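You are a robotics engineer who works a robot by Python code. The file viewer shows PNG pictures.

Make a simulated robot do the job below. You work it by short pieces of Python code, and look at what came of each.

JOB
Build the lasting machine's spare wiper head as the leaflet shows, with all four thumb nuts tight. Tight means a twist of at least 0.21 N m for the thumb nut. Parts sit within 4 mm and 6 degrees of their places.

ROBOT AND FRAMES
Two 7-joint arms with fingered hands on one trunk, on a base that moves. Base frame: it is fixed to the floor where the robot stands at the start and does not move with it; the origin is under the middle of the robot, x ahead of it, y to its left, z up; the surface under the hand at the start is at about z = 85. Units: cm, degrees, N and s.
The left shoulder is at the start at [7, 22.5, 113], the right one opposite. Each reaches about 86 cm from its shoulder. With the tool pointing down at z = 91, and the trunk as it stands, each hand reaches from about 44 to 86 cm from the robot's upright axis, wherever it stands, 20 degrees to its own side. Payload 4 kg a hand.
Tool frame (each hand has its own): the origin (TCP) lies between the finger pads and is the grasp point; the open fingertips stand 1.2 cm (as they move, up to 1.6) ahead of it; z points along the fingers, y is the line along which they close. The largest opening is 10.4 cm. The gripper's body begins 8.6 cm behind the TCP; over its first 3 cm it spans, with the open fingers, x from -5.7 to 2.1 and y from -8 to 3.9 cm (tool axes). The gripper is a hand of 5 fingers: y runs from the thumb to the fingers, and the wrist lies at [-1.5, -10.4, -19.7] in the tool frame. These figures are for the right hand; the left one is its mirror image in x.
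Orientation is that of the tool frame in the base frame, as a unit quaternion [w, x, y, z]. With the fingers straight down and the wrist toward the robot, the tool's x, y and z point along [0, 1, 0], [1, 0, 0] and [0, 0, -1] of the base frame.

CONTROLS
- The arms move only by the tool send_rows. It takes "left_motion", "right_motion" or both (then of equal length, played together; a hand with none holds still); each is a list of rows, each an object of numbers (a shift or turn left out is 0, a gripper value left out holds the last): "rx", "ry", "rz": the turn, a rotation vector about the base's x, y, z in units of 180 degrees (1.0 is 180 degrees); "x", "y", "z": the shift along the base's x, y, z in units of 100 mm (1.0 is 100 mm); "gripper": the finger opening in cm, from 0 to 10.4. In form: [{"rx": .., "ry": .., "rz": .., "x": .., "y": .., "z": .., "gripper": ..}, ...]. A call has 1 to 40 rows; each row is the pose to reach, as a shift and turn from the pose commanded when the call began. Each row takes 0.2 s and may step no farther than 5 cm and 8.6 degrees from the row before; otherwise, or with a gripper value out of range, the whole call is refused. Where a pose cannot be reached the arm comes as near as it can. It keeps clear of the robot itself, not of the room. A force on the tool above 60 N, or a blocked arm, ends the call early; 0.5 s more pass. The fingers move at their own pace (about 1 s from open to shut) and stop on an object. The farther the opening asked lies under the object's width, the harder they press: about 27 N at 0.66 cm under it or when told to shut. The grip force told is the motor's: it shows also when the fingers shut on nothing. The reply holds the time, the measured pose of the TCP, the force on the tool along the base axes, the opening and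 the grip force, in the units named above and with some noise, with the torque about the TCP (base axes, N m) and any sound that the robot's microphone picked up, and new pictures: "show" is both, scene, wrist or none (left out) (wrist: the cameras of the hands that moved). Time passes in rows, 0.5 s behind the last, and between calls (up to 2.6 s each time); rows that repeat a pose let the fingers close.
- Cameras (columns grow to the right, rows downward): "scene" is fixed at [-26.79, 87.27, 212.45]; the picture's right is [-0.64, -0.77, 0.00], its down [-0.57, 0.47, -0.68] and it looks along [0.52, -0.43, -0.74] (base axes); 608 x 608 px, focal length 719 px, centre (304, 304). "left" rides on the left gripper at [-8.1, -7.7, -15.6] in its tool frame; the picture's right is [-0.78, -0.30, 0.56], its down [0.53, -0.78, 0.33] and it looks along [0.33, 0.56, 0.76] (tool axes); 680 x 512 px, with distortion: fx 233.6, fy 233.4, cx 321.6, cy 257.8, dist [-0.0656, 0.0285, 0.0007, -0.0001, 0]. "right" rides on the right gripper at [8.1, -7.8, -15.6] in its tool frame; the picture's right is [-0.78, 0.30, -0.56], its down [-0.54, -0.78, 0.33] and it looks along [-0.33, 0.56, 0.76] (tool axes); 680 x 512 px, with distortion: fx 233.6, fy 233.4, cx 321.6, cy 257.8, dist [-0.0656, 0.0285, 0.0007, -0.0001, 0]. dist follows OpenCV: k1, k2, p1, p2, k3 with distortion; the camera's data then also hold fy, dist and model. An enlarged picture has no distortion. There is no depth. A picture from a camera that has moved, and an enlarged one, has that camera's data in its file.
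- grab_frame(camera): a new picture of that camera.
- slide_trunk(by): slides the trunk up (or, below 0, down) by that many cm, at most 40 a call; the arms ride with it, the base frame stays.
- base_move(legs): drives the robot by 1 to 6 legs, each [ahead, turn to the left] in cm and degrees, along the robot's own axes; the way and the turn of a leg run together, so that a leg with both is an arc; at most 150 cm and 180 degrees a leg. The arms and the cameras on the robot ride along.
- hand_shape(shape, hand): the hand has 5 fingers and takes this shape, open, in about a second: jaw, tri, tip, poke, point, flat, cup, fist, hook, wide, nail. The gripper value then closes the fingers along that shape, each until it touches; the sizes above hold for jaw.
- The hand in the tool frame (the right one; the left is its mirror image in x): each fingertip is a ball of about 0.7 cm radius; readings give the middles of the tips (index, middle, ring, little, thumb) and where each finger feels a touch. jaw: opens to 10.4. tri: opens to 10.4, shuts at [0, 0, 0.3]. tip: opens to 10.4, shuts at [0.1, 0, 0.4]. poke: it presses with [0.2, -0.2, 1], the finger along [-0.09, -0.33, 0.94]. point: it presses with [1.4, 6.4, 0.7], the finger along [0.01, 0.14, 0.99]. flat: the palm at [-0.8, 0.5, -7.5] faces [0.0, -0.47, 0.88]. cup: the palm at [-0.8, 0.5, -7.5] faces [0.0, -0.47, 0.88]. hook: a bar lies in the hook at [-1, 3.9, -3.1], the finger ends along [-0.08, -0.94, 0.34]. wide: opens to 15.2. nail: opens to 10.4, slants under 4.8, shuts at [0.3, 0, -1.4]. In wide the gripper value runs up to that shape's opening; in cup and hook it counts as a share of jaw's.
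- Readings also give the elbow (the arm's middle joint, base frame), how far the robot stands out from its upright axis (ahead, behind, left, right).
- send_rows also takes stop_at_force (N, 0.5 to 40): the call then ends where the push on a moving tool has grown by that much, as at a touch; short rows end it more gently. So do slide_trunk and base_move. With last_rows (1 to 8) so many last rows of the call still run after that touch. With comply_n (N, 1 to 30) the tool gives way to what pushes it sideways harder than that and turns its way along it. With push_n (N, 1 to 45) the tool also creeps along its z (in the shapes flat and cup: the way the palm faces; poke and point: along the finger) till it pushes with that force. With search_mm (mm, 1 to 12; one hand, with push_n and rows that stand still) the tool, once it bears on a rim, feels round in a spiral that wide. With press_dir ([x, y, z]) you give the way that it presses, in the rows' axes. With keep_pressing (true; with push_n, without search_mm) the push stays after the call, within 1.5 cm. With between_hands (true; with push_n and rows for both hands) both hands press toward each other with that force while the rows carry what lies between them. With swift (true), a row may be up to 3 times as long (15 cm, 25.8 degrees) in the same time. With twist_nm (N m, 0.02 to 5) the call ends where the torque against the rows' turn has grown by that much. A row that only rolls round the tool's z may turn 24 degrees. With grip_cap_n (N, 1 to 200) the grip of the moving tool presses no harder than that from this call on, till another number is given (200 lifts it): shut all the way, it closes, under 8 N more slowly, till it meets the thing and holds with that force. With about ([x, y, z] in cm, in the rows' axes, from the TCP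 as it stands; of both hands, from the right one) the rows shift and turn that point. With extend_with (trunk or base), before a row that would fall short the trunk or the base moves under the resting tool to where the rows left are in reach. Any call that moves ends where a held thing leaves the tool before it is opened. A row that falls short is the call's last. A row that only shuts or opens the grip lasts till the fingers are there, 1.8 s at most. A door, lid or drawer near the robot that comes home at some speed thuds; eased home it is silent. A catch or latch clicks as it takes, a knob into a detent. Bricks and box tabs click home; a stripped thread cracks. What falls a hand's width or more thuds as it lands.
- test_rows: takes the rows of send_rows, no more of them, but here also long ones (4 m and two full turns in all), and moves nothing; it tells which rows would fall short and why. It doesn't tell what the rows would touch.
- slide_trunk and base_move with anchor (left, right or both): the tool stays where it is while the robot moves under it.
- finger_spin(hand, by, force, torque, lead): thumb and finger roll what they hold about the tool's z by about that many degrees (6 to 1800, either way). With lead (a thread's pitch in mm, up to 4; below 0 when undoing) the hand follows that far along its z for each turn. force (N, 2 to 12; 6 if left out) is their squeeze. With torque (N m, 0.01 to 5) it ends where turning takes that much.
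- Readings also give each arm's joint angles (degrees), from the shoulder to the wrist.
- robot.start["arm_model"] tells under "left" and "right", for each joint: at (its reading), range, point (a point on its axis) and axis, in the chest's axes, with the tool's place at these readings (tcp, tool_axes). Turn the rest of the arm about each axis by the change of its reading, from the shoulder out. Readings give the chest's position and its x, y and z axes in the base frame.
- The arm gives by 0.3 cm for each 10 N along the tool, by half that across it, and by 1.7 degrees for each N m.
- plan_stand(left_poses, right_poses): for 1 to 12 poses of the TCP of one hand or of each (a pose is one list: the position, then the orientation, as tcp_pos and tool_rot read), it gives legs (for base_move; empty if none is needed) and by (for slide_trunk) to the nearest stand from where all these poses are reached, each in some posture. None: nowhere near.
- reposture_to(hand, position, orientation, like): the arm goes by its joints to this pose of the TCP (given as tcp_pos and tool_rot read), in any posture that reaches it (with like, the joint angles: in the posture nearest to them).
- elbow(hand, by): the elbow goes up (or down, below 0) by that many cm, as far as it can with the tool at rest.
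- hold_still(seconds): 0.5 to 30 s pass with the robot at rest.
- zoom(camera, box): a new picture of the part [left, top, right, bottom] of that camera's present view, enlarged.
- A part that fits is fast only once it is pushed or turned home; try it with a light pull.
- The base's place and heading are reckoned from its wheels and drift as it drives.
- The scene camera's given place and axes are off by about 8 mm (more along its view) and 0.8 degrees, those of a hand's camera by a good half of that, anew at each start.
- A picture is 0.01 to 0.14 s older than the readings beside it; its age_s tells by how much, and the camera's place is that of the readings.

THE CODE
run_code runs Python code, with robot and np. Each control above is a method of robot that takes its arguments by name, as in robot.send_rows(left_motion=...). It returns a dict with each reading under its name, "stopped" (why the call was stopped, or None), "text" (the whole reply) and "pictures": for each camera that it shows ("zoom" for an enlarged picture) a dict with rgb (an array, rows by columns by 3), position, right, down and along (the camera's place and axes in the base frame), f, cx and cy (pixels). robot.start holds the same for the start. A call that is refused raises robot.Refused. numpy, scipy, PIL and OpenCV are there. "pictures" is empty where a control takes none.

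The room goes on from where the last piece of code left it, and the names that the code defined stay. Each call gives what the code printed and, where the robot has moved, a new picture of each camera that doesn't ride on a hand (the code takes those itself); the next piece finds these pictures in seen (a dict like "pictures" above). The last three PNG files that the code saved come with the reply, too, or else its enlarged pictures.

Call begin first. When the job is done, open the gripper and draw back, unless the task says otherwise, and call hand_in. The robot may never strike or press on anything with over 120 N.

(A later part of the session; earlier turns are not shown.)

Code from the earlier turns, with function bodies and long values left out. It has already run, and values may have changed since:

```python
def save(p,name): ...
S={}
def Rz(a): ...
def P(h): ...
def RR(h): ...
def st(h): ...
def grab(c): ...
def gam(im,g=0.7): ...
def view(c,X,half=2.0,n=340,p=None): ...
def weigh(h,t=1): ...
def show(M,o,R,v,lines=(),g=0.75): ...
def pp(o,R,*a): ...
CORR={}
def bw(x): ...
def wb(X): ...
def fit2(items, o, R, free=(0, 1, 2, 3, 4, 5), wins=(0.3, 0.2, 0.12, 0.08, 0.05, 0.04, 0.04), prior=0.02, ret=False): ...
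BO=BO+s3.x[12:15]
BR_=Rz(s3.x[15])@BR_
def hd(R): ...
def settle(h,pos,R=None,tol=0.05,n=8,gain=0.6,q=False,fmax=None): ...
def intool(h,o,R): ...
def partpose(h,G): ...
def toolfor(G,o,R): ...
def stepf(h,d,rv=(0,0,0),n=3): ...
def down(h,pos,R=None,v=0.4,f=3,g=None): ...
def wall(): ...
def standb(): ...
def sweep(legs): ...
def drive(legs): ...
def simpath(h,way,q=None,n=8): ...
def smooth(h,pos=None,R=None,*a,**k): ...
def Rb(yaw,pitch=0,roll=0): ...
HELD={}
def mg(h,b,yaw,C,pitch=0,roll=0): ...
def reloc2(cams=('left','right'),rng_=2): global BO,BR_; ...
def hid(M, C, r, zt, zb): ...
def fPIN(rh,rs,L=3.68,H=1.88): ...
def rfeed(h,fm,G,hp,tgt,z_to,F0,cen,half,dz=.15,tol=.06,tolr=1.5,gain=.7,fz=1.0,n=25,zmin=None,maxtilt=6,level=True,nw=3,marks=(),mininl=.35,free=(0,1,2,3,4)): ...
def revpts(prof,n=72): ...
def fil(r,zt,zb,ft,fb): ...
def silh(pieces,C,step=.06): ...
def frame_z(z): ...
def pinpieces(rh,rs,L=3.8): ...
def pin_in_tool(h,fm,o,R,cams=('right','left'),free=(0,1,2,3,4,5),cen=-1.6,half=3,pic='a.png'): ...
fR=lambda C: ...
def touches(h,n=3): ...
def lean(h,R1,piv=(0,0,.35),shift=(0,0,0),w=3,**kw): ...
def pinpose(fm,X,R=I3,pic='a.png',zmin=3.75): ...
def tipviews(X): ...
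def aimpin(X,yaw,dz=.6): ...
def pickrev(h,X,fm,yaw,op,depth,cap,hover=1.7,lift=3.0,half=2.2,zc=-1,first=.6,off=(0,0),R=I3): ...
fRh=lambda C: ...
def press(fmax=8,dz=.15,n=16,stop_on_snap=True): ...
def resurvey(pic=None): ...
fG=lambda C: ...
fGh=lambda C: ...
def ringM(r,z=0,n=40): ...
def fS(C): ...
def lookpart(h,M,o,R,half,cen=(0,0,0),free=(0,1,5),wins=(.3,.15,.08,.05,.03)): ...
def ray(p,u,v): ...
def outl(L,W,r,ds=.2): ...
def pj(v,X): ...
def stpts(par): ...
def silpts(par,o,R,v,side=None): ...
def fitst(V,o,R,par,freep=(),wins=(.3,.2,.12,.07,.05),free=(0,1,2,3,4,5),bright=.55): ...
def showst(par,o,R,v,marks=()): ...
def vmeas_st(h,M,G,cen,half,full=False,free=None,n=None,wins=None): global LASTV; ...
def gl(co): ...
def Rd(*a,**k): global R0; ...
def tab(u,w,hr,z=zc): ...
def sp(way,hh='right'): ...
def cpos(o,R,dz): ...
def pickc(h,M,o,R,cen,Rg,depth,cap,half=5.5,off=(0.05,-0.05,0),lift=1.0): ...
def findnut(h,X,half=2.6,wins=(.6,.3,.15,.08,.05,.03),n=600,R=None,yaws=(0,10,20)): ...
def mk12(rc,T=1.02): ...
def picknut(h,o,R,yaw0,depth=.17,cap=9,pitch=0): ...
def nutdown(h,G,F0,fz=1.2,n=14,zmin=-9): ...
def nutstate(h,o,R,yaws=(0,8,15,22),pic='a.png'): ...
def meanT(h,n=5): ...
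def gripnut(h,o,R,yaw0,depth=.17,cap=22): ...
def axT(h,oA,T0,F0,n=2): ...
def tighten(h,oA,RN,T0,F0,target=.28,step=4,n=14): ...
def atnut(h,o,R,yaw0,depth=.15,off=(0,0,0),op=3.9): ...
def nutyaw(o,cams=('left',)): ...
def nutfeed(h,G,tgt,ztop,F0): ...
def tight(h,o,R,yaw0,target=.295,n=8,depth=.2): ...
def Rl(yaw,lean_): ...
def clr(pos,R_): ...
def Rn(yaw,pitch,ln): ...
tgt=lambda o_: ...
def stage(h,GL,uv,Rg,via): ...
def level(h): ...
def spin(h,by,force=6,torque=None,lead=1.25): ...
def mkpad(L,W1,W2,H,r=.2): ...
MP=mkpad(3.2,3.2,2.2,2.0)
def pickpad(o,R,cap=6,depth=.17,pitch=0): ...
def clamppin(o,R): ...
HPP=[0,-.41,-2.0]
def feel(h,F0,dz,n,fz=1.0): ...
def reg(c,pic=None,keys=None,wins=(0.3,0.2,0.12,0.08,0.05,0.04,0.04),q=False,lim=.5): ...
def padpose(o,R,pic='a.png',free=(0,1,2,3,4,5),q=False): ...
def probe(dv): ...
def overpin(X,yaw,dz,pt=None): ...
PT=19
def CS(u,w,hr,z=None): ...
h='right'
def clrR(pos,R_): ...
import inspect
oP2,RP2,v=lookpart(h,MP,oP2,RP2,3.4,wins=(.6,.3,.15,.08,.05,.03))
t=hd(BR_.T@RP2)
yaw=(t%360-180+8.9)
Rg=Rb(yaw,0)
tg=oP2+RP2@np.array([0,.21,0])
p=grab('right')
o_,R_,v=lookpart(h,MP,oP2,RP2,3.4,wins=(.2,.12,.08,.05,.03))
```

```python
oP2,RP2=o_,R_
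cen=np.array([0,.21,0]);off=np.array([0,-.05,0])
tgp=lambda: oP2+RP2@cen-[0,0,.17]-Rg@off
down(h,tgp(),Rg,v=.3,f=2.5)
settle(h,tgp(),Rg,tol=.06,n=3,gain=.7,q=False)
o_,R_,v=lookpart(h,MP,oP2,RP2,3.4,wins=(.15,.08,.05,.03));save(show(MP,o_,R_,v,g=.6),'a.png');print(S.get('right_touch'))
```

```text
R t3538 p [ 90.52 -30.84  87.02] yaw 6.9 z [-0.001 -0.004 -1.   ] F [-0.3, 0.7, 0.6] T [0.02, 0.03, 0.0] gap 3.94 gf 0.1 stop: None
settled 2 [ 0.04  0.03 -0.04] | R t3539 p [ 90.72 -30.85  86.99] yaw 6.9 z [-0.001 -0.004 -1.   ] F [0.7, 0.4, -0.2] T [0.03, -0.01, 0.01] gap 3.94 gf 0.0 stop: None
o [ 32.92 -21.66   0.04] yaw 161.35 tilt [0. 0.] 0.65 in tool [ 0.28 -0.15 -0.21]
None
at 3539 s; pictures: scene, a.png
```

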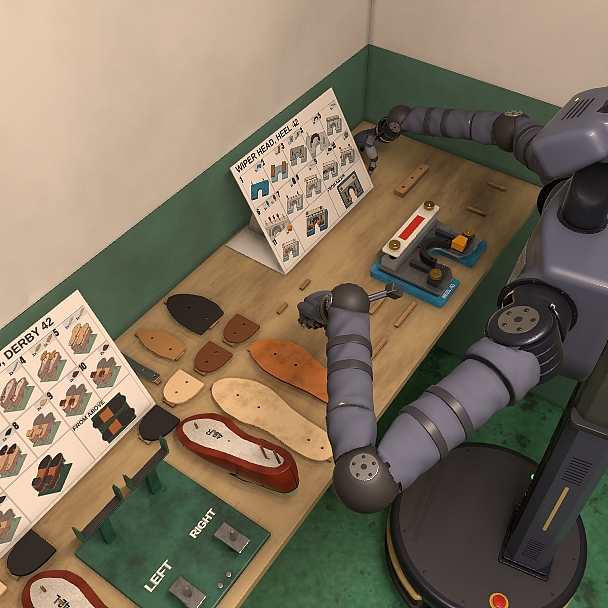

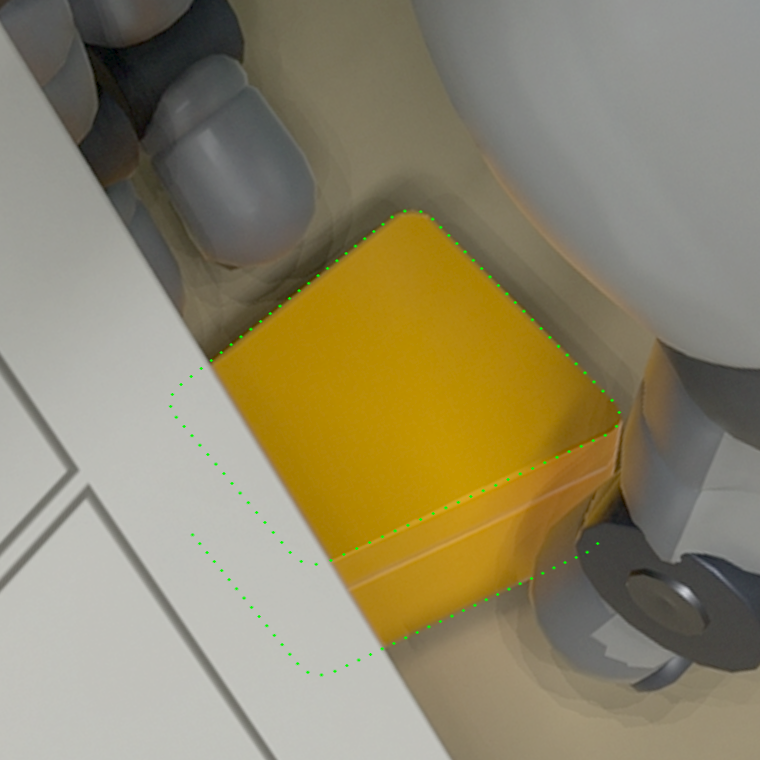

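```python
oP2,RP2=o_,R_
G,Gm=pickc(h,MP,oP2,RP2,cen,Rg,.17,6,half=3.4,off=off)
HELD['right']=(MP,(0,-2))
print(G[0].round(2),Gm[0].round(2));st(h)
```

```text
R t3539 p [ 90.54 -30.84  87.12] yaw 7.1 z [ 0.003  0.003 -1.   ] F [1.0, 0.7, -0.2] T [-0.03, -0.01, 0.01] gap 3.94 gf 0.0 stop: None
o [ 32.85 -21.75   0.04] yaw 161.42 tilt [0. 0.] 0.48 in tool [ 0.15 -0.03 -0.08]
mean F [0.29, 0.16, -0.31] T [-0.01, -0.03, 0.0] gap 3.94 touch None
gap 2.29 gf 6.2 [0] touch [0.9  1.1  0.42] normal [-0.12 -0.99 -0.09] [1] touch [-0.92  1.34  0.3 ] normal [-0.18 -0.98  0.07] [4] touch [-0.1  -1.55  0.27] normal [-0.16  0.97 -0.17]
mean F [0.05, -0.04, -0.02] T [0.02, 0.0, 0.05] gap 2.29 touch [[0.96, 1.12, 0.49], [-0.92, 1.31, 0.27], None, None, [-0.12, -1.59, 0.31]]
weight [-0.24 -0.2   0.29]
o [ 32.87 -21.67   1.  ] yaw 162.44 tilt [4.9  9.44] 0.58 in tool [0.22 0.07 0.04]
[ 0.16 -0.03 -0.09] [0.22 0.07 0.04]
R t3546 p [ 90.44 -30.84  88.2 ] yaw 7.1 z [ 0.003  0.003 -1.   ] F [-0.1, -0.6, -0.5] T [0.02, 0.0, 0.05] gap 2.29 gf 5.2 stop: None
at 3546 s; pictures: scene, a.png
```

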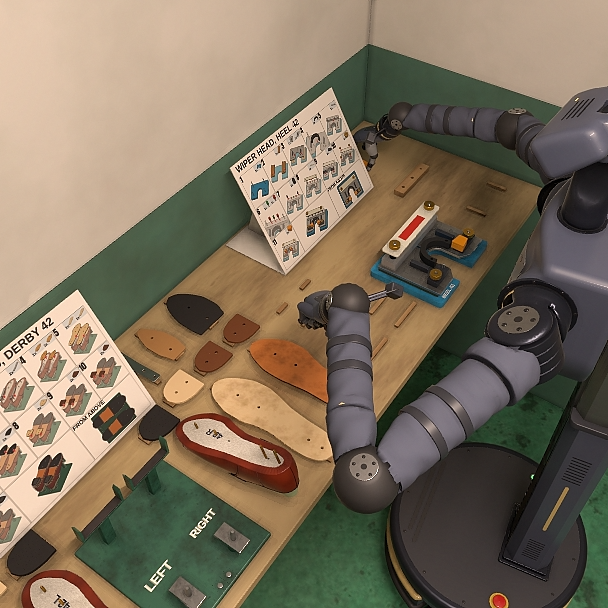

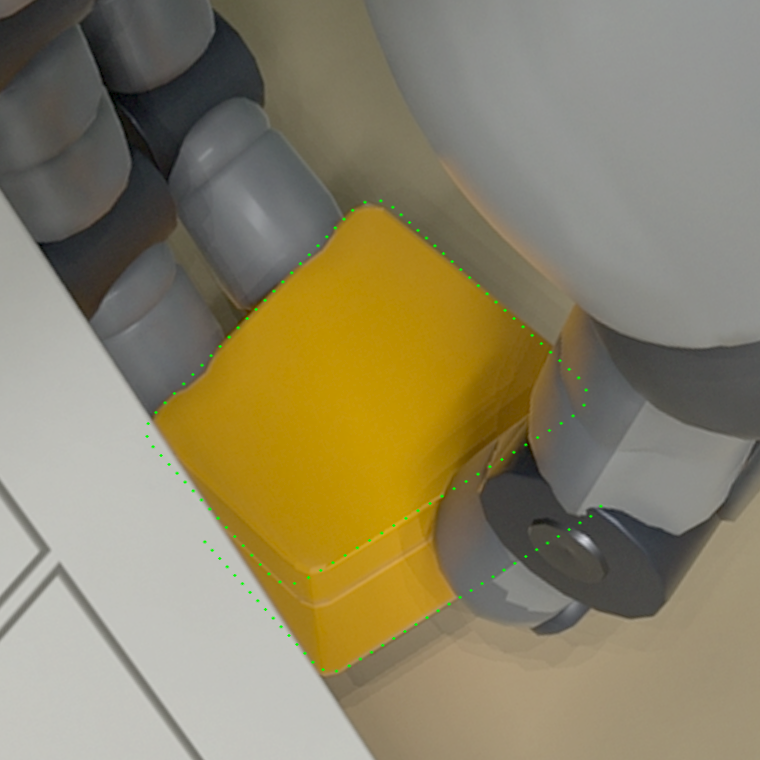

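```python
wps=[bw([29,-23.5,4]),bw([22,-22,10]),bw([17,-10,15])]
for w_ in wps: print(clrR(w_,Rg))
down(h,wps[0],Rg,v=.6)
o,R=partpose(h,G);robot.hold_still(seconds=.5)
v=view(h,o,3.4,760)
rs=[fit2([(MP,v)],o+BR_@d_,R,free=(0,1,2,3,4,5),wins=(.3,.15,.08,.05,.03)) for d_ in([0,0,0],[0,0,.2],[0,0,-.2],[0,.2,0],[0,-.2,0],[.2,0,0],[-.2,0,0])]
for r_ in rs: pp(wb(r_[0]),BR_.T@r_[1],round(r_[2],2))
o,R,inl=max(rs,key=lambda t:t[2]);save(show(MP,o,R,v,g=.6),'a.png');touches(h,2)
```

```text
leaflet 4.5 (pt 4)
leaflet 8.0 (pt 1)
leaflet 13.3 (pt 0)
R t3548 p [ 87.39 -33.52  90.92] yaw 6.5 z [-0.002  0.007 -1.   ] F [0.1, -0.5, 0.7] T [-0.02, 0.04, 0.01] gap 2.31 gf 5.9 stop: None
o [ 29.02 -23.52   3.81] yaw 166.47 tilt [0.99 1.91] 0.81
o [ 29.02 -23.52   3.81] yaw 166.47 tilt [0.99 1.91] 0.81
o [ 29.09 -23.43   3.72] yaw 163.09 tilt [3.36 7.12] 0.66
o [ 29.09 -23.43   3.71] yaw 163.04 tilt [3.41 7.21] 0.65
o [ 29.02 -23.52   3.81] yaw 166.47 tilt [0.99 1.91] 0.81
o [ 29.09 -23.44   3.71] yaw 163.09 tilt [3.41 7.14] 0.64
o [ 29.02 -23.52   3.81] yaw 166.48 tilt [0.99 1.91] 0.81
gap 2.31 gf 6.1 [0] touch [0.91 1.12 0.4 ] normal [ 0.13 -0.99 -0.07] [1] touch [-0.9   1.28  0.29] normal [-0.14 -0.99  0.04] [4] touch [-0.16 -1.58  0.3 ] normal [-0.29  0.95 -0.12]
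at 3549 s; pictures: scene, a.png
```

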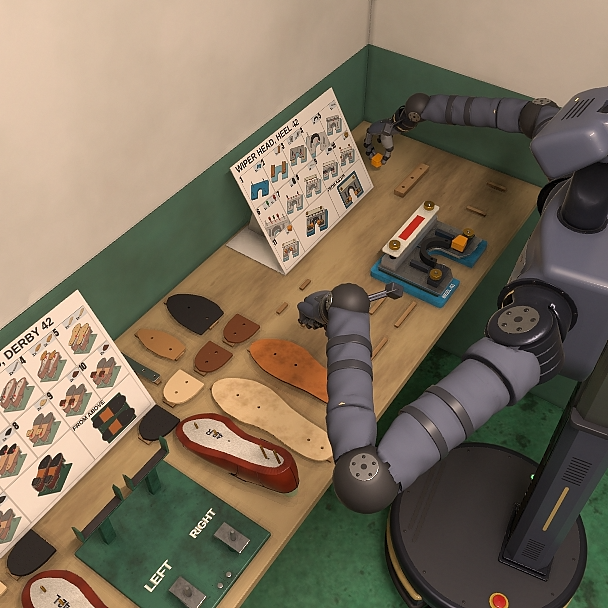

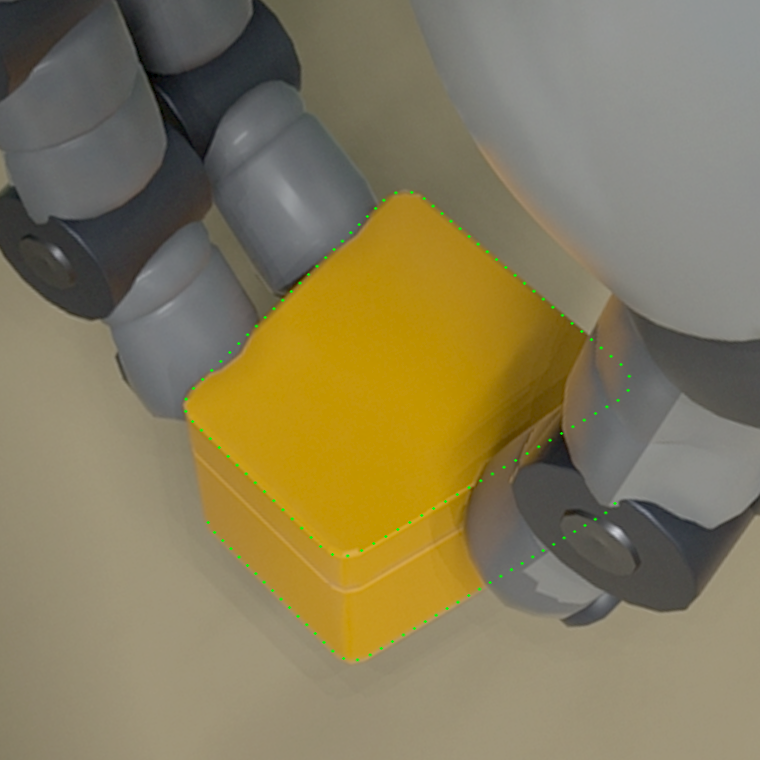

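```python
G=intool(h,o,R);print(G[0].round(2))
smooth(h,bw([22,-22,11]),Rg)
smooth(h,bw([16,-6,17]),Rg);touches(h,2)
print(standb(),wb(P('left')))
sweep([[0,-38]])
```

```text
[ 0.   -0.09 -0.07]
R t3552 p [ 80.18 -34.03  98.37] yaw 7.0 z [-0.004 -0.002 -1.   ] F [-0.1, -0.1, 0.1] T [-0.01, -0.03, 0.0] gap 2.34 gf 5.6 stop: None
R t3556 p [ 69.79 -20.46 104.04] yaw 6.5 z [-0.001 -0.001 -1.   ] F [-0.2, 0.1, -0.5] T [-0.01, 0.01, 0.01] gap 2.34 gf 5.7 stop: None
gap 2.34 gf 6.1 [0] touch [0.86 1.08 0.4 ] normal [ 0.01 -1.   -0.07] [1] touch [-0.89  1.28  0.3 ] normal [-0.11 -0.99  0.05] [4] touch [-0.02 -1.52  0.28] normal [-0.07  1.   -0.02]
[-39.02632601  24.15186031   9.27637377] [ 0.11918226 46.92310056 15.90855318]
end [-39.   24.2 -28.7] wall 10 leaflet 21 (to joint middles) lowest 107.0
at 3557 s; pictures: scene
```

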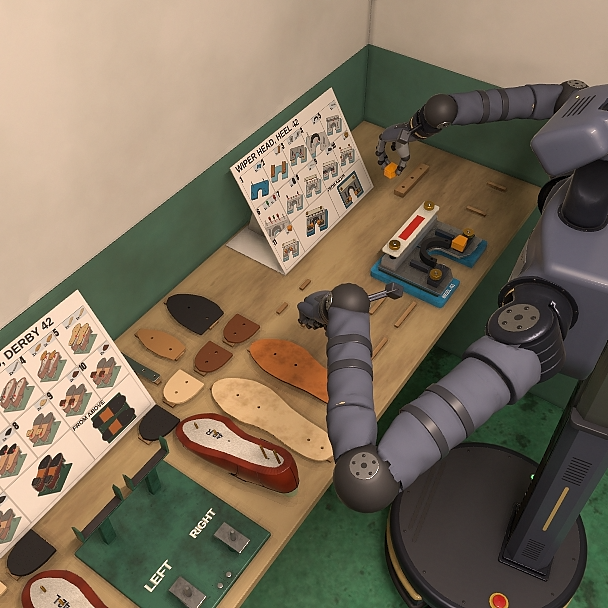

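```python
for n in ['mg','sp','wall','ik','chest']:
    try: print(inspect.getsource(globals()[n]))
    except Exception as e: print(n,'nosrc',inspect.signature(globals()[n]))
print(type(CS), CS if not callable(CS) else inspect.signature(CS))
Rt=BR_@Rz(180);pt,Rtool=toolfor(G,bw([-5.75,4.79-.41,5.0]),Rt);print(wb(pt),hd(BR_.T@Rtool),Rtool[:,2], (BR_.T@Rtool).round(2))
```

```text
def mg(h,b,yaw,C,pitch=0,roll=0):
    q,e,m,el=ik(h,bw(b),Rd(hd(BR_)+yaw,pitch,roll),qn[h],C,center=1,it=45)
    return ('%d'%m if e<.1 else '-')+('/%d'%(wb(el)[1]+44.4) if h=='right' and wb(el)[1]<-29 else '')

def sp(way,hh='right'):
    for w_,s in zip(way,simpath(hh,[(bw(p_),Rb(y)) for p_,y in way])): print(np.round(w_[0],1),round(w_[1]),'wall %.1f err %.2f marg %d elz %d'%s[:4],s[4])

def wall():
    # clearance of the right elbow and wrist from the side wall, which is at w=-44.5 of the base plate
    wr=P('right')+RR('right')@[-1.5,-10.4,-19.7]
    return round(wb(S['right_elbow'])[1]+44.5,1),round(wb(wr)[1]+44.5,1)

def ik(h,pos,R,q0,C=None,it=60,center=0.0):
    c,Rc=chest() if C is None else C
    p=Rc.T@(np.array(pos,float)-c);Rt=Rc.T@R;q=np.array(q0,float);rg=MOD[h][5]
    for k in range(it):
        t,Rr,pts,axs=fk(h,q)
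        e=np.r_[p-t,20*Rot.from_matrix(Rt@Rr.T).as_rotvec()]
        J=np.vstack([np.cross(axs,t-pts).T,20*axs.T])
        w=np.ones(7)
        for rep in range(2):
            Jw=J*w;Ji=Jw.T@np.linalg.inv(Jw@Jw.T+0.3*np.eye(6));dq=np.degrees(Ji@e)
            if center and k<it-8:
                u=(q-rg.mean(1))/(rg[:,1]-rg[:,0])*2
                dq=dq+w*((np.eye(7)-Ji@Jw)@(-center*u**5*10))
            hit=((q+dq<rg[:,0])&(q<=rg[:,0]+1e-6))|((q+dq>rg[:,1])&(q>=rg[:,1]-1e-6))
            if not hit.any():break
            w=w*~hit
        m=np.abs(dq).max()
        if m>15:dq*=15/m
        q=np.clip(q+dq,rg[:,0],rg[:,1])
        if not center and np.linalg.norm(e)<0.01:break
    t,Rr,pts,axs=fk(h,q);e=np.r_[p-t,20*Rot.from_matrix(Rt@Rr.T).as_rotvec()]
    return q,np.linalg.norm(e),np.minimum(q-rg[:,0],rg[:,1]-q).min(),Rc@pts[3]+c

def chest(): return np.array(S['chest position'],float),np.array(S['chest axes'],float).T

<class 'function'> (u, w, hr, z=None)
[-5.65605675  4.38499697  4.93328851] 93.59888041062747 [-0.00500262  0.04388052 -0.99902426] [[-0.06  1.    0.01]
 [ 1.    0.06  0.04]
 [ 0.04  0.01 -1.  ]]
at 3557 s; pictures: none, as the robot has not moved
```

```python
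for st_ in [(-39,24.2,-28.6),(-39,24.2,-15),(-39,24.2,0),(-39,24.2,9.3),(-46,24,-24),(-46,24,-10),(-46,23,0),(-46,23,9.3),(-50,22.4,9.3),(-50,22.4,0),(-50,22.4,-10),(-50,22.4,-20)]:
    C=CS(*st_)
    print(st_,'R',[mg('right',b,3.6,C) for b in([-5.7,4.4,4.7],[-5.7,4.4,15])],'L',[mg('left',[5.5,23,7],-88,C),mg('left',[0,23,7],-88,C),mg('left',[-5.75,4.8,6],-70,C,PT)])
```

```text
(-39, 24.2, -28.6) R ['14', '8'] L ['16', '6', '10']
(-39, 24.2, -15) R ['4', '-'] L ['26', '16', '19']
(-39, 24.2, 0) R ['-', '-'] L ['39', '28', '29']
(-39, 24.2, 9.3) R ['-', '-'] L ['41', '36', '26']
(-46, 24, -24) R ['24', '18'] L ['33', '22', '20']
(-46, 24, -10) R ['13', '7'] L ['45', '33', '31']
(-46, 23, 0) R ['6', '-'] L ['49', '42', '36']
(-46, 23, 9.3) R ['0', '-'] L ['36', '41', '26']
(-50, 22.4, 9.3) R ['7', '0'] L ['31', '38', '26']
(-50, 22.4, 0) R ['13', '7'] L ['46', '51', '37']
(-50, 22.4, -10) R ['21', '15'] L ['54', '41', '35']
(-50, 22.4, -20) R ['29', '23'] L ['44', '32', '27']
at 3557 s; pictures: none, as the robot has not moved
```

```python
print(simpath(h,[(bw([15,8,17]),Rb(20))]))
smooth(h,bw([15,8,17]),Rb(20));touches(h,2)
legs=[[-8,0],[0,-31]];sweep(legs)
```

```text
[(np.float64(17.0), np.float64(0.0), 22, 119, array([ 63.,  65., -62., 122.,  57., -72.,  45.]))]
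R t3560 p [ 65.03  -6.94 104.32] yaw 36.5 z [ 0.001  0.002 -1.   ] F [0.1, 1.0, -0.6] T [0.02, -0.01, 0.01] gap 2.19 gf 5.8 stop: None
gap 2.27 gf 5.5 [0] touch [0.97 1.06 0.47] normal [ 0.22 -0.97  0.07] [1] touch [-1.03  1.32  0.42] normal [-0.25 -0.97  0.06] [4] touch [-0.06 -1.52  0.31] normal [-0.07  0.99  0.08]
end [-46.9  22.9 -21.7] wall 12 leaflet 22 (to joint middles) lowest 107.0
at 3561 s; pictures: scene
```

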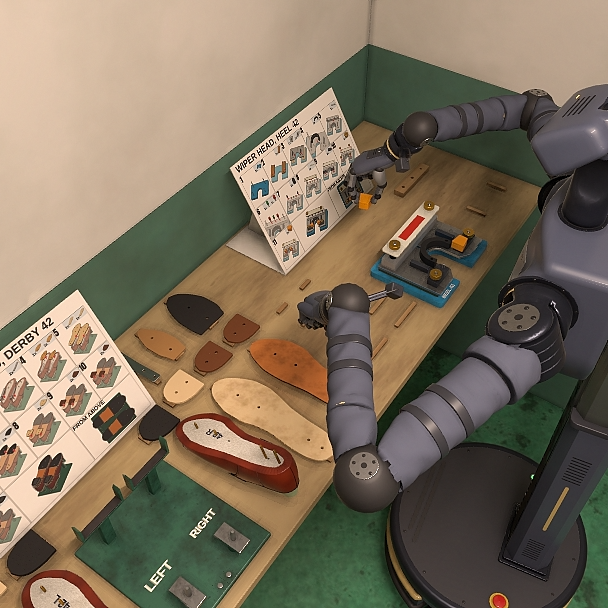

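```python
def padinhand(pic='a.png'):
    o,R=partpose(h,G);v=view(h,o,3.4,760)
    rs=[fit2([(MP,v)],o+BR_@d_,R,free=(0,1,2,3,4,5),wins=(.3,.15,.08,.05,.03)) for d_ in([0,0,0],[0,0,.2],[0,0,-.2],[0,.2,0],[0,-.2,0],[.2,0,0],[-.2,0,0])]
    o,R,inl=max(rs,key=lambda t:t[2]);pp(wb(o),BR_.T@R,round(inl,2),'in tool',intool(h,o,R)[0].round(2));save(show(MP,o,R,v,g=.6),pic);return o,R
CORR.pop('right',None)
o,R=padinhand('a.png')
drive(legs);touches(h,2)
o,R=padinhand('b.png');print(wb(P('right')),wb(P('left')),wall())
```

```text
o [15.02  8.2  17.  ] yaw -163.33 tilt [0.18 1.35] 0.83 in tool [ 0.   -0.13  0.14]
[-47.4  22.4 -22.5] None
gap 2.27 gf 5.9 [0] touch [0.95 1.06 0.44] normal [ 0.19 -0.98  0.01] [1] touch [-0.91  1.29  0.46] normal [-0.04 -0.99  0.16] [4] touch [-0.07 -1.48  0.28] normal [-0.08  1.    0.03]
o [ -9.42 -19.37  17.13] yaw 165.15 tilt [0.09 0.99] 0.82 in tool [ 0.03  0.01 -0.  ]
[ -9.44282459 -19.39949608  17.12855318] [-1.8581242  21.50503692 15.98855318] (np.float64(11.4), np.float64(25.8))
at 3565 s; pictures: scene, a.png, b.png
```

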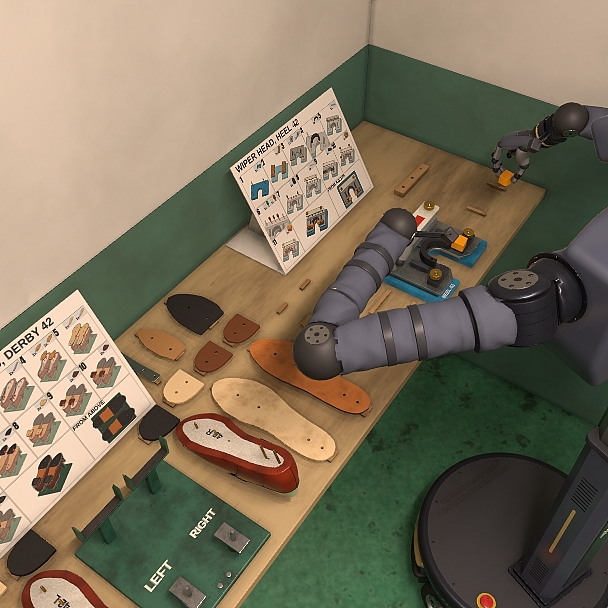

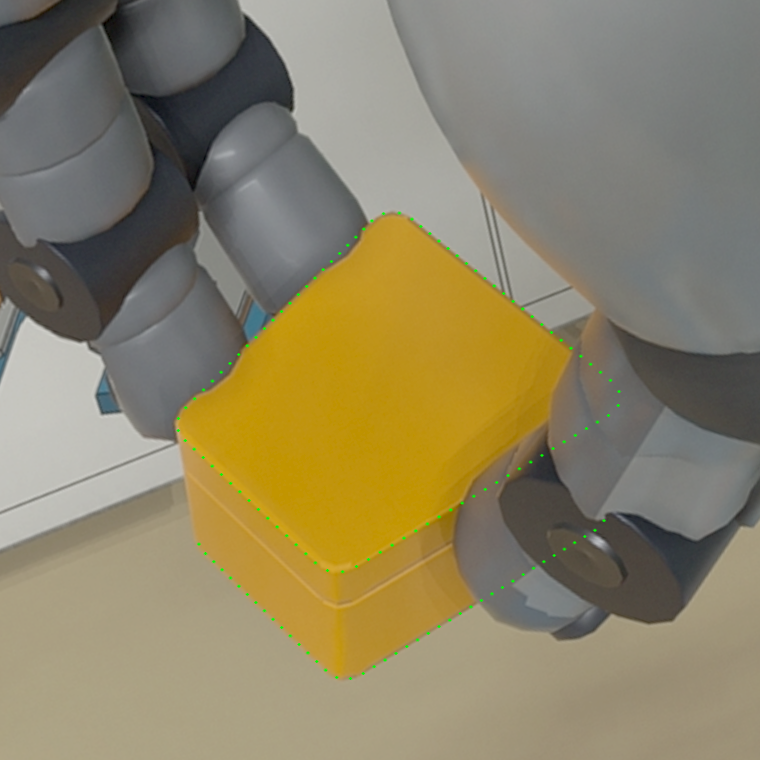

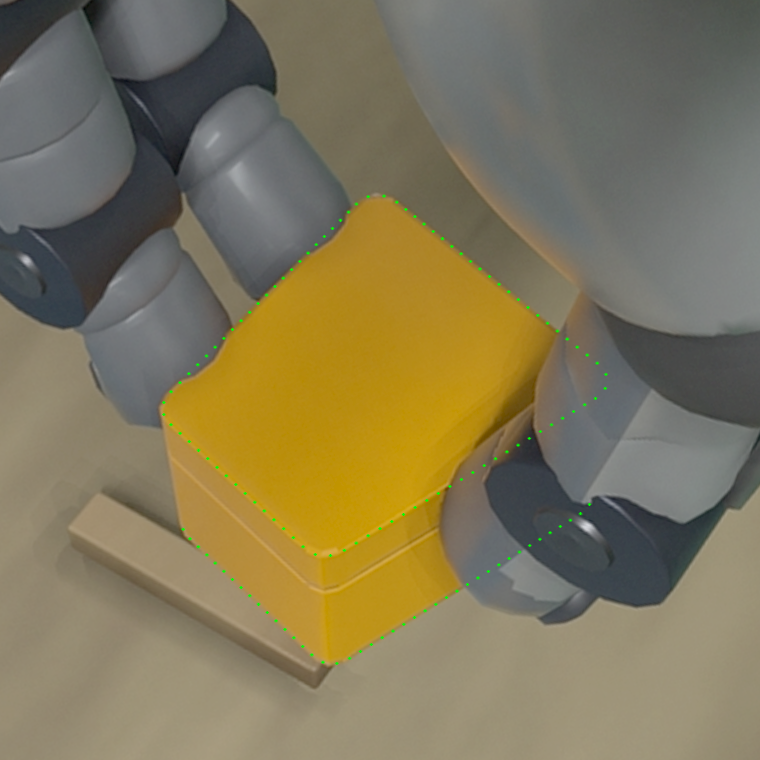

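```python
G=intool(h,o,R)
print(hd(BR_.T@RR('left')),RR('left')[:,2])
smooth('left',bw([5.5,25,13]),Rb(-88))
smooth(h,bw([-7,-1,14]),Rb(3.6))
robot.hold_still(seconds=.5)
reloc2()
reg('left',pic='a.png');reg('right',pic='b.png');touches(h,2)
```

```text
26.243476977372357 [ 0.00331627 -0.00299663 -0.99999001]
L t3568 p [ 51.1    6.2  100.06] yaw -71.5 z [ 0.003 -0.004 -1.   ] F [0.1, -0.2, -0.7] T [-0.02, 0.0, -0.01] gap 0.0 gf 0.2 stop: None
R t3572 p [ 46.6  -22.11 101.08] yaw 19.8 z [-0.002 -0.003 -1.   ] F [-0.3, 0.5, -0.1] T [-0.02, 0.01, 0.01] gap 2.27 gf 6.6 stop: None
left o [-0.28 -0.73  0.  ] yaw -0.73 tilt [0. 0.] 0.37
right o [-2.17 -0.87  0.  ] yaw -0.72 tilt [0. 0.] 0.32
reloc left o [-0.02 -0.03 -0.12] yaw 0.05 tilt [0. 0.] 0.72 4
reloc right o [-0.04 -0.21  0.06] yaw -0.01 tilt [0. 0.] 0.53 4
BO [ 52.77 -20.02  87.16] 15.71
[-47.4  22.7 -21.8] (np.float64(16.6), np.float64(42.0))
reg left n 1796  o [ 0.   0.1 -0.1] yaw -0.04 tilt [0. 0.] 0.71
reg right n 892  o [ 0.08 -0.06 -0.06] yaw -0.07 tilt [0. 0.] 0.61
gap 2.27 gf 5.9 [0] touch [0.88 1.15 0.38] normal [ 0.06 -0.99 -0.12] [1] touch [-0.9   1.28  0.45] normal [-0.03 -0.99  0.13] [4] touch [-0.14 -1.48  0.3 ] normal [-0.17  0.98  0.07]
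at 3574 s; pictures: scene, a.png, b.png
```

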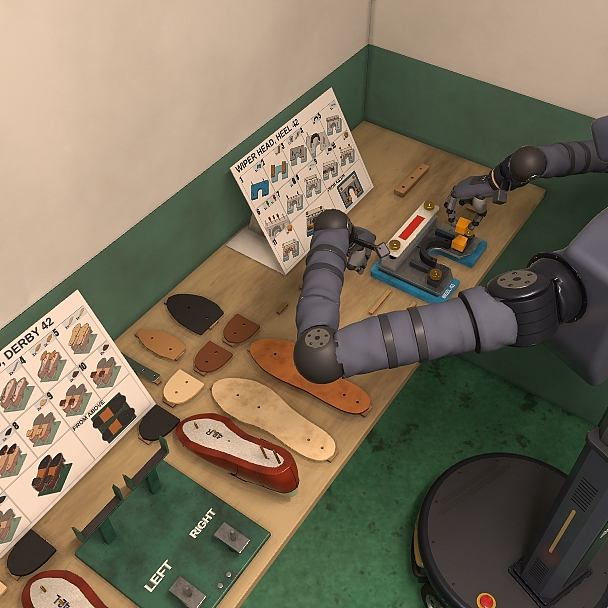

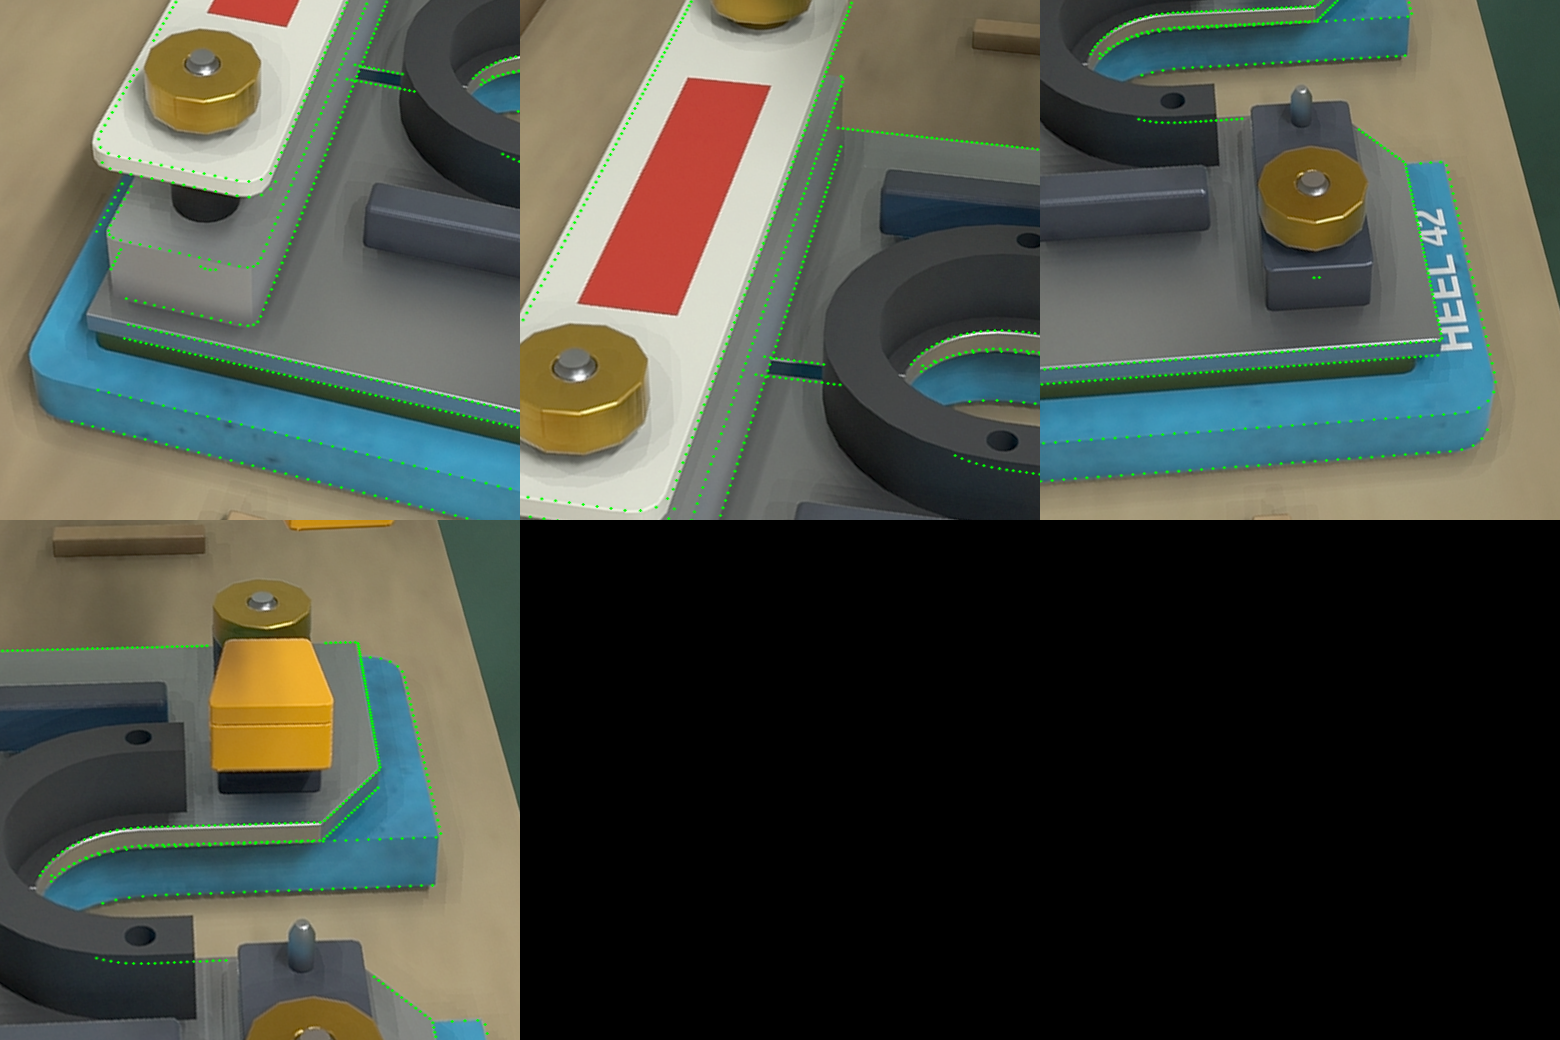

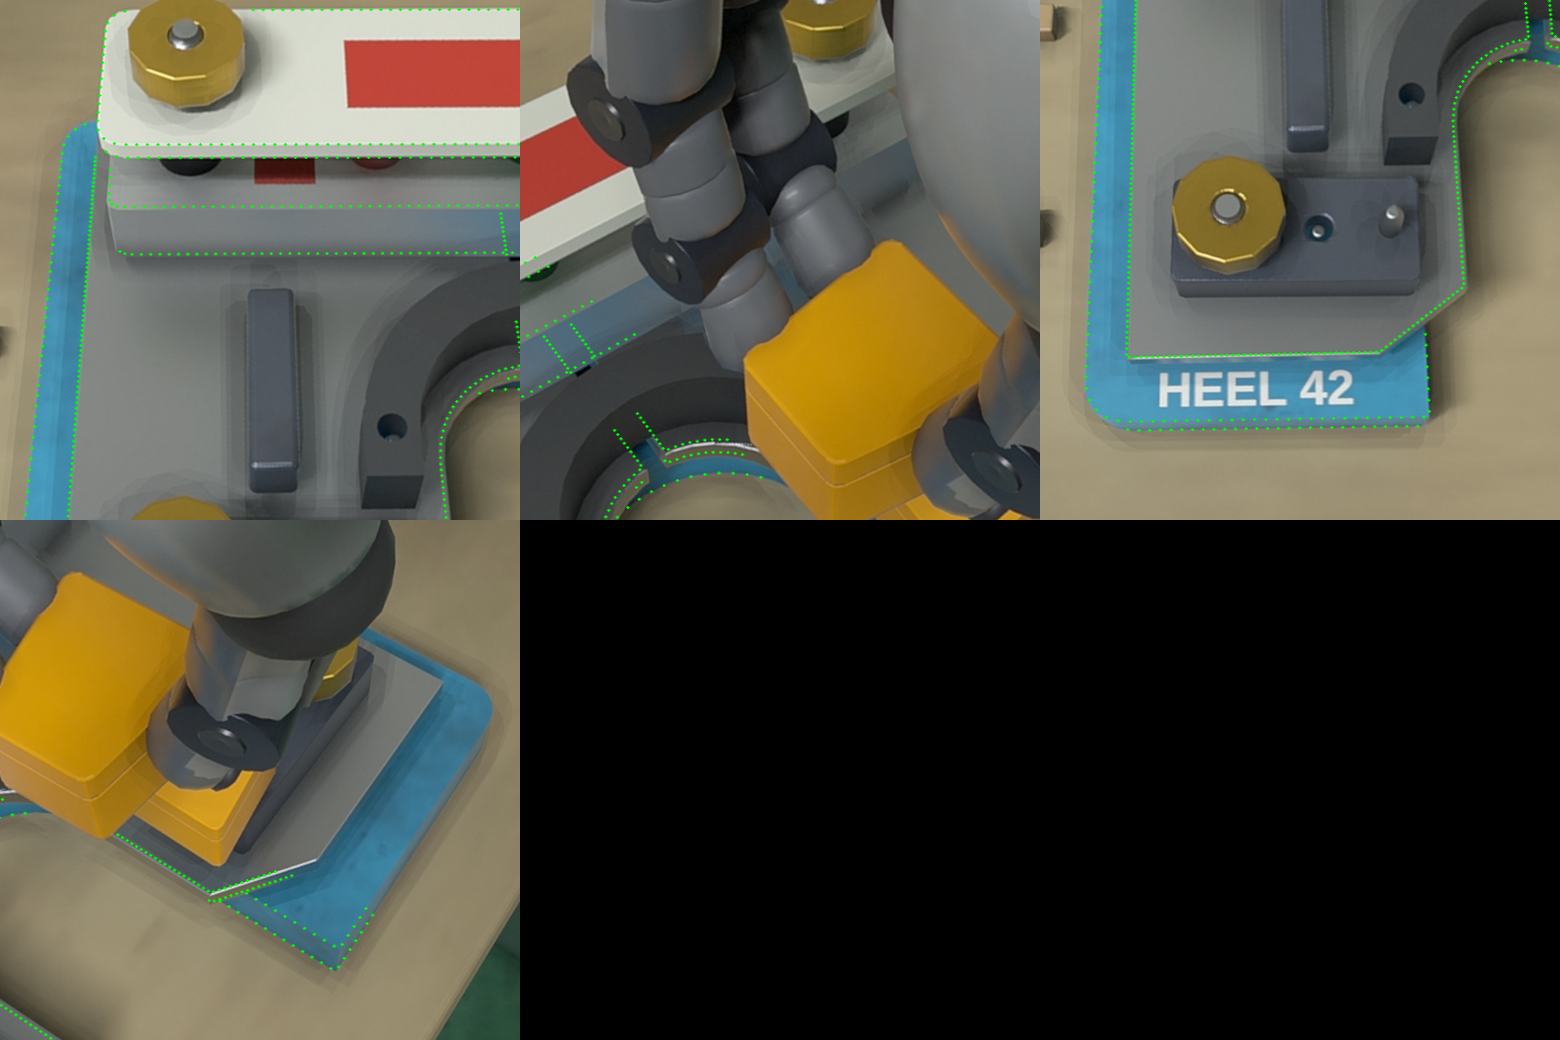

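```python
smooth('left',bw([5.5,23,7]),Rb(-88))
smooth(h,bw([-6,1,10.5]),Rb(3.6))
robot.hold_still(seconds=.6)
reg('left');reg('right')
oCL,RCL,Xp,vs=clamppin(bw([-5.73,8.78,2.98]),BR_@Rz(180))
```

```text
L t3576 p [51.71  3.8  94.06] yaw -72.4 z [ 0.002 -0.002 -1.   ] F [-0.6, -0.5, 0.2] T [-0.03, 0.01, -0.02] gap 0.0 gf 0.0 stop: None
R t3577 p [ 46.72 -20.71  97.63] yaw 19.7 z [ 0.002  0.003 -1.   ] F [0.1, -1.4, -0.4] T [0.0, 0.02, -0.01] gap 2.17 gf 5.5 stop: None
reg left n 1794  o [-0.01 -0.08 -0.14] yaw 0.04 tilt [0. 0.] 0.67
reg right n 636  o [-0.14 -0.03  0.26] yaw 0.04 tilt [0. 0.] 0.74
o [-5.65  8.77  3.05] yaw 179.54 tilt [0. 0.] 0.770949720670391
pin [-5.68  4.81  4.27]
at 3578 s; pictures: scene, b.png
```

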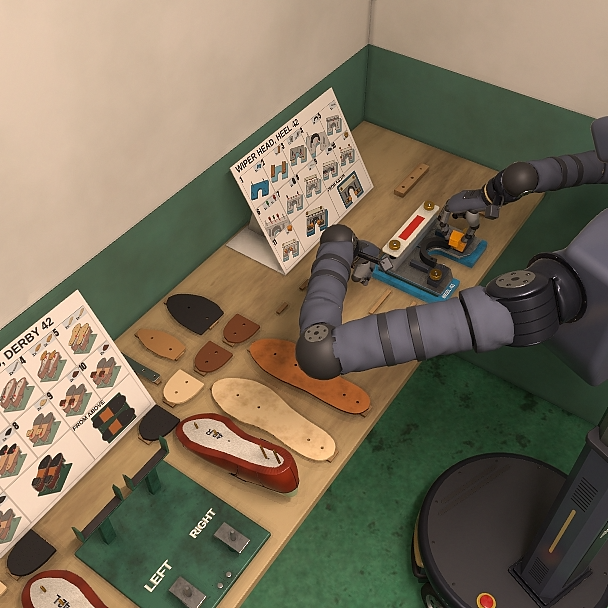

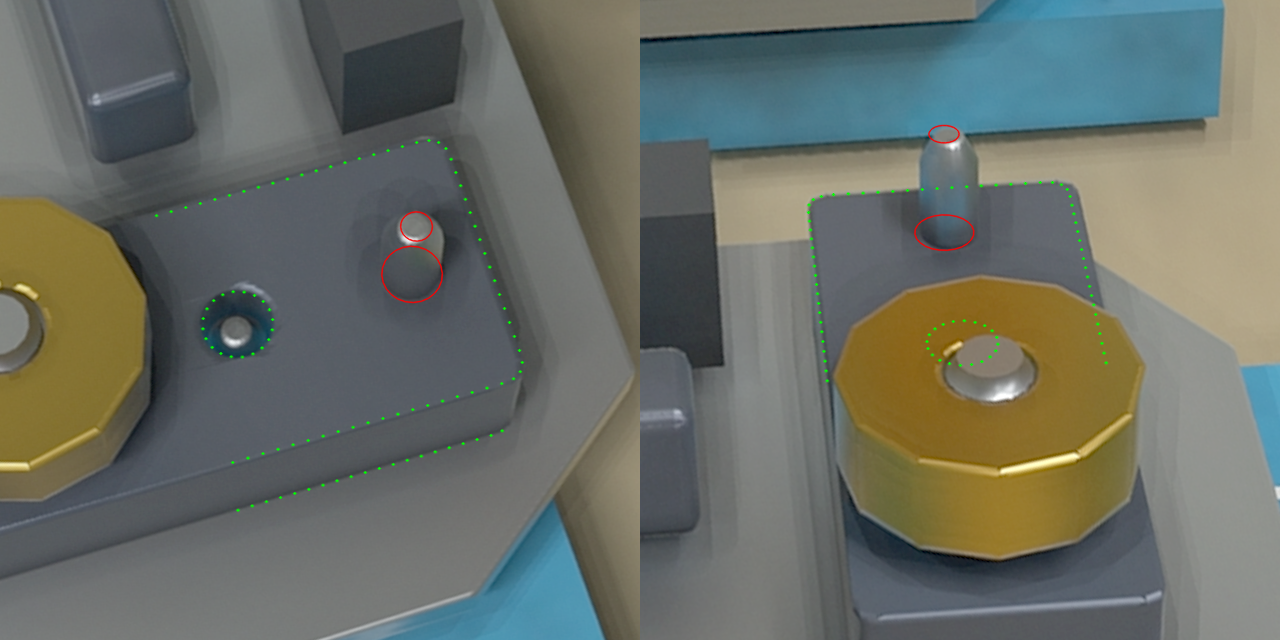

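```python
tgt=bw([-5.69,4.81,4.25]);RtP=BR_@Rz(179.8)
def padgoal(z): # pose of the pad with its hole's mouth at height z over the pin
    X=np.r_[tgt[:2],BO[2]+z];return X-RtP@np.array(HPP),RtP
pt,Rtool=toolfor(G,*padgoal(6.0))
down(h,pt+[0,0,1],Rtool,v=.8)
pt,Rtool=toolfor(G,*padgoal(5.2))
down(h,pt,Rtool,v=.4);robot.hold_still(seconds=.6)
o,R=padpose(*partpose(h,G));touches(h,2);print(wb(P(h)))
```

```text
R t3580 p [ 46.04 -17.25  96.16] yaw 18.7 z [ 0.002  0.016 -1.   ] F [-0.3, 1.4, -0.1] T [0.02, 0.02, 0.0] gap 2.11 gf 6.5 stop: None
R t3581 p [ 46.15 -17.42  94.32] yaw 18.7 z [ 0.002  0.016 -1.   ] F [1.5, -0.5, -0.6] T [-0.02, 0.0, -0.04] gap 2.11 gf 5.9 stop: None
reg right n 547  o [ 0.05 -0.02 -0.  ] yaw 0.00 tilt [0. 0.] 0.73
reg left n 1602  o [-0.   -0.09 -0.15] yaw 0.04 tilt [0. 0.] 0.64
o [-5.81  4.45  7.36] yaw -179.81 tilt [0.14 1.54] 0.75 hole [-5.82  4.81  5.35]
gap 2.11 gf 5.9 [0] touch [0.74 1.12 0.4 ] normal [-0.23 -0.97 -0.05] [1] touch [-0.87  1.24  0.38] normal [-0.08 -1.    0.01] [4] touch [-0.03 -1.48  0.25] normal [-0.12  0.99  0.  ]
[-5.68088963  4.2819597   7.12855318]
at 3583 s; pictures: scene, a.png
```

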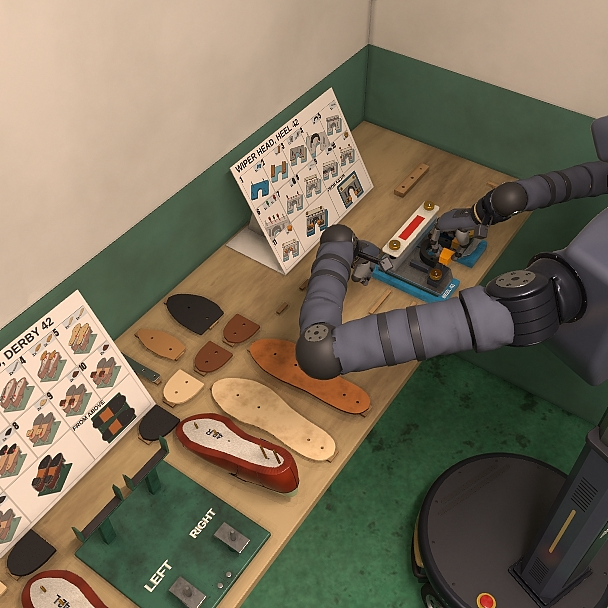

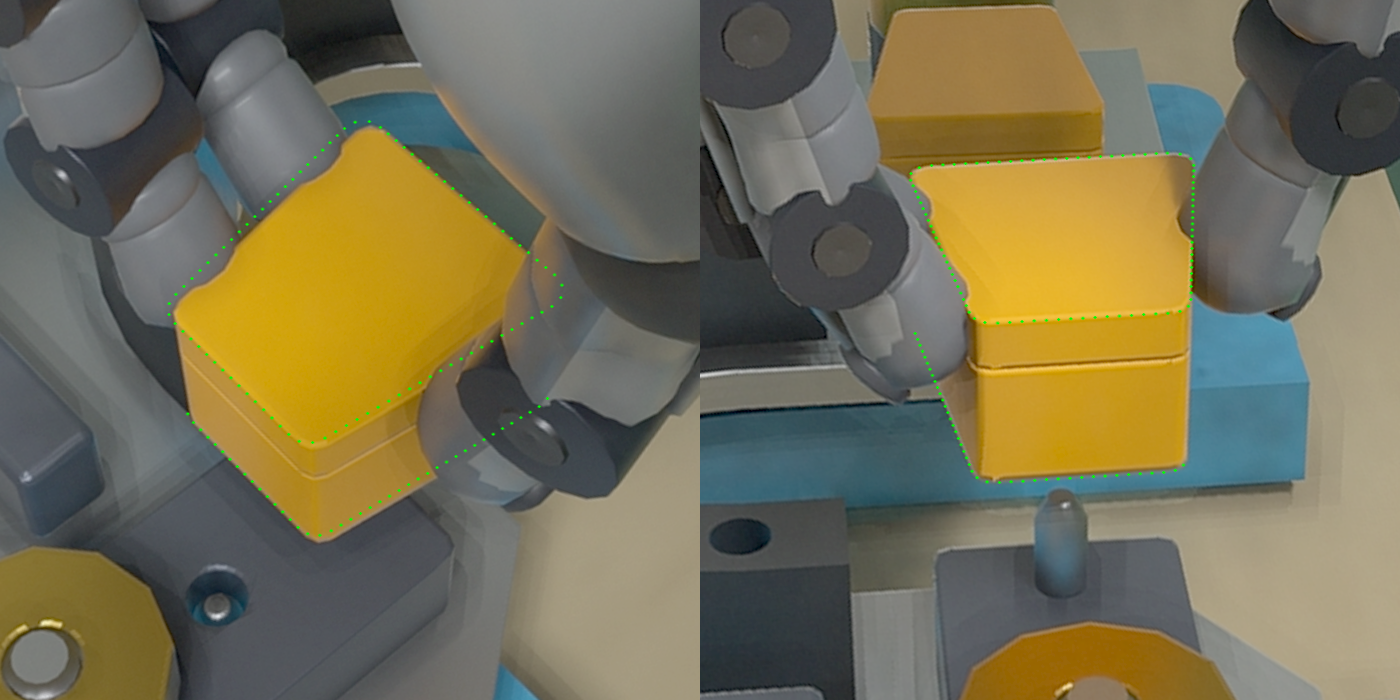

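```python
F0=weigh(h,1.0)
for z in(4.9,4.6,4.45):
    Gx=intool(h,o,R);Xh=o+R@np.array(HPP);e=np.r_[tgt[:2],BO[2]+z]-Xh;e[:2]*=.8
    n=int(np.ceil(abs(e[2])/.2))+0
    for i in range(max(n,1)): f=stepf(h,e/max(n,1),n=3)-F0
    o,R=padpose(*partpose(h,Gx),q=True);print(f.round(1),wb(P(h)).round(2))
    if f[2]>1.2: break
```

```text
mean F [0.03, 0.09, -0.08] T [0.0, -0.01, -0.02] gap 2.28 touch [[0.95, 1.1, 0.33], [-0.88, 1.34, 0.42], None, None, [0.01, -1.49, 0.31]]
o [-5.81  4.45  6.95] yaw 179.16 tilt [1.88 1.94] 0.79 hole [-5.87  4.79  4.94]
[ 0.3 -0.2 -0.1] [-5.67  4.31  6.83]
o [-5.68  4.45  6.56] yaw 179.23 tilt [1.88 1.89] 0.82 hole [-5.74  4.79  4.55]
[-0.2  0.1  0.2] [-5.51  4.32  6.38]
o [-5.65  4.46  6.44] yaw 179.26 tilt [1.77 1.82] 0.81 hole [-5.7   4.81  4.43]
[ 0.2 -0.5  0.3] [-5.48  4.38  6.34]
at 3588 s; pictures: scene, a.png
```

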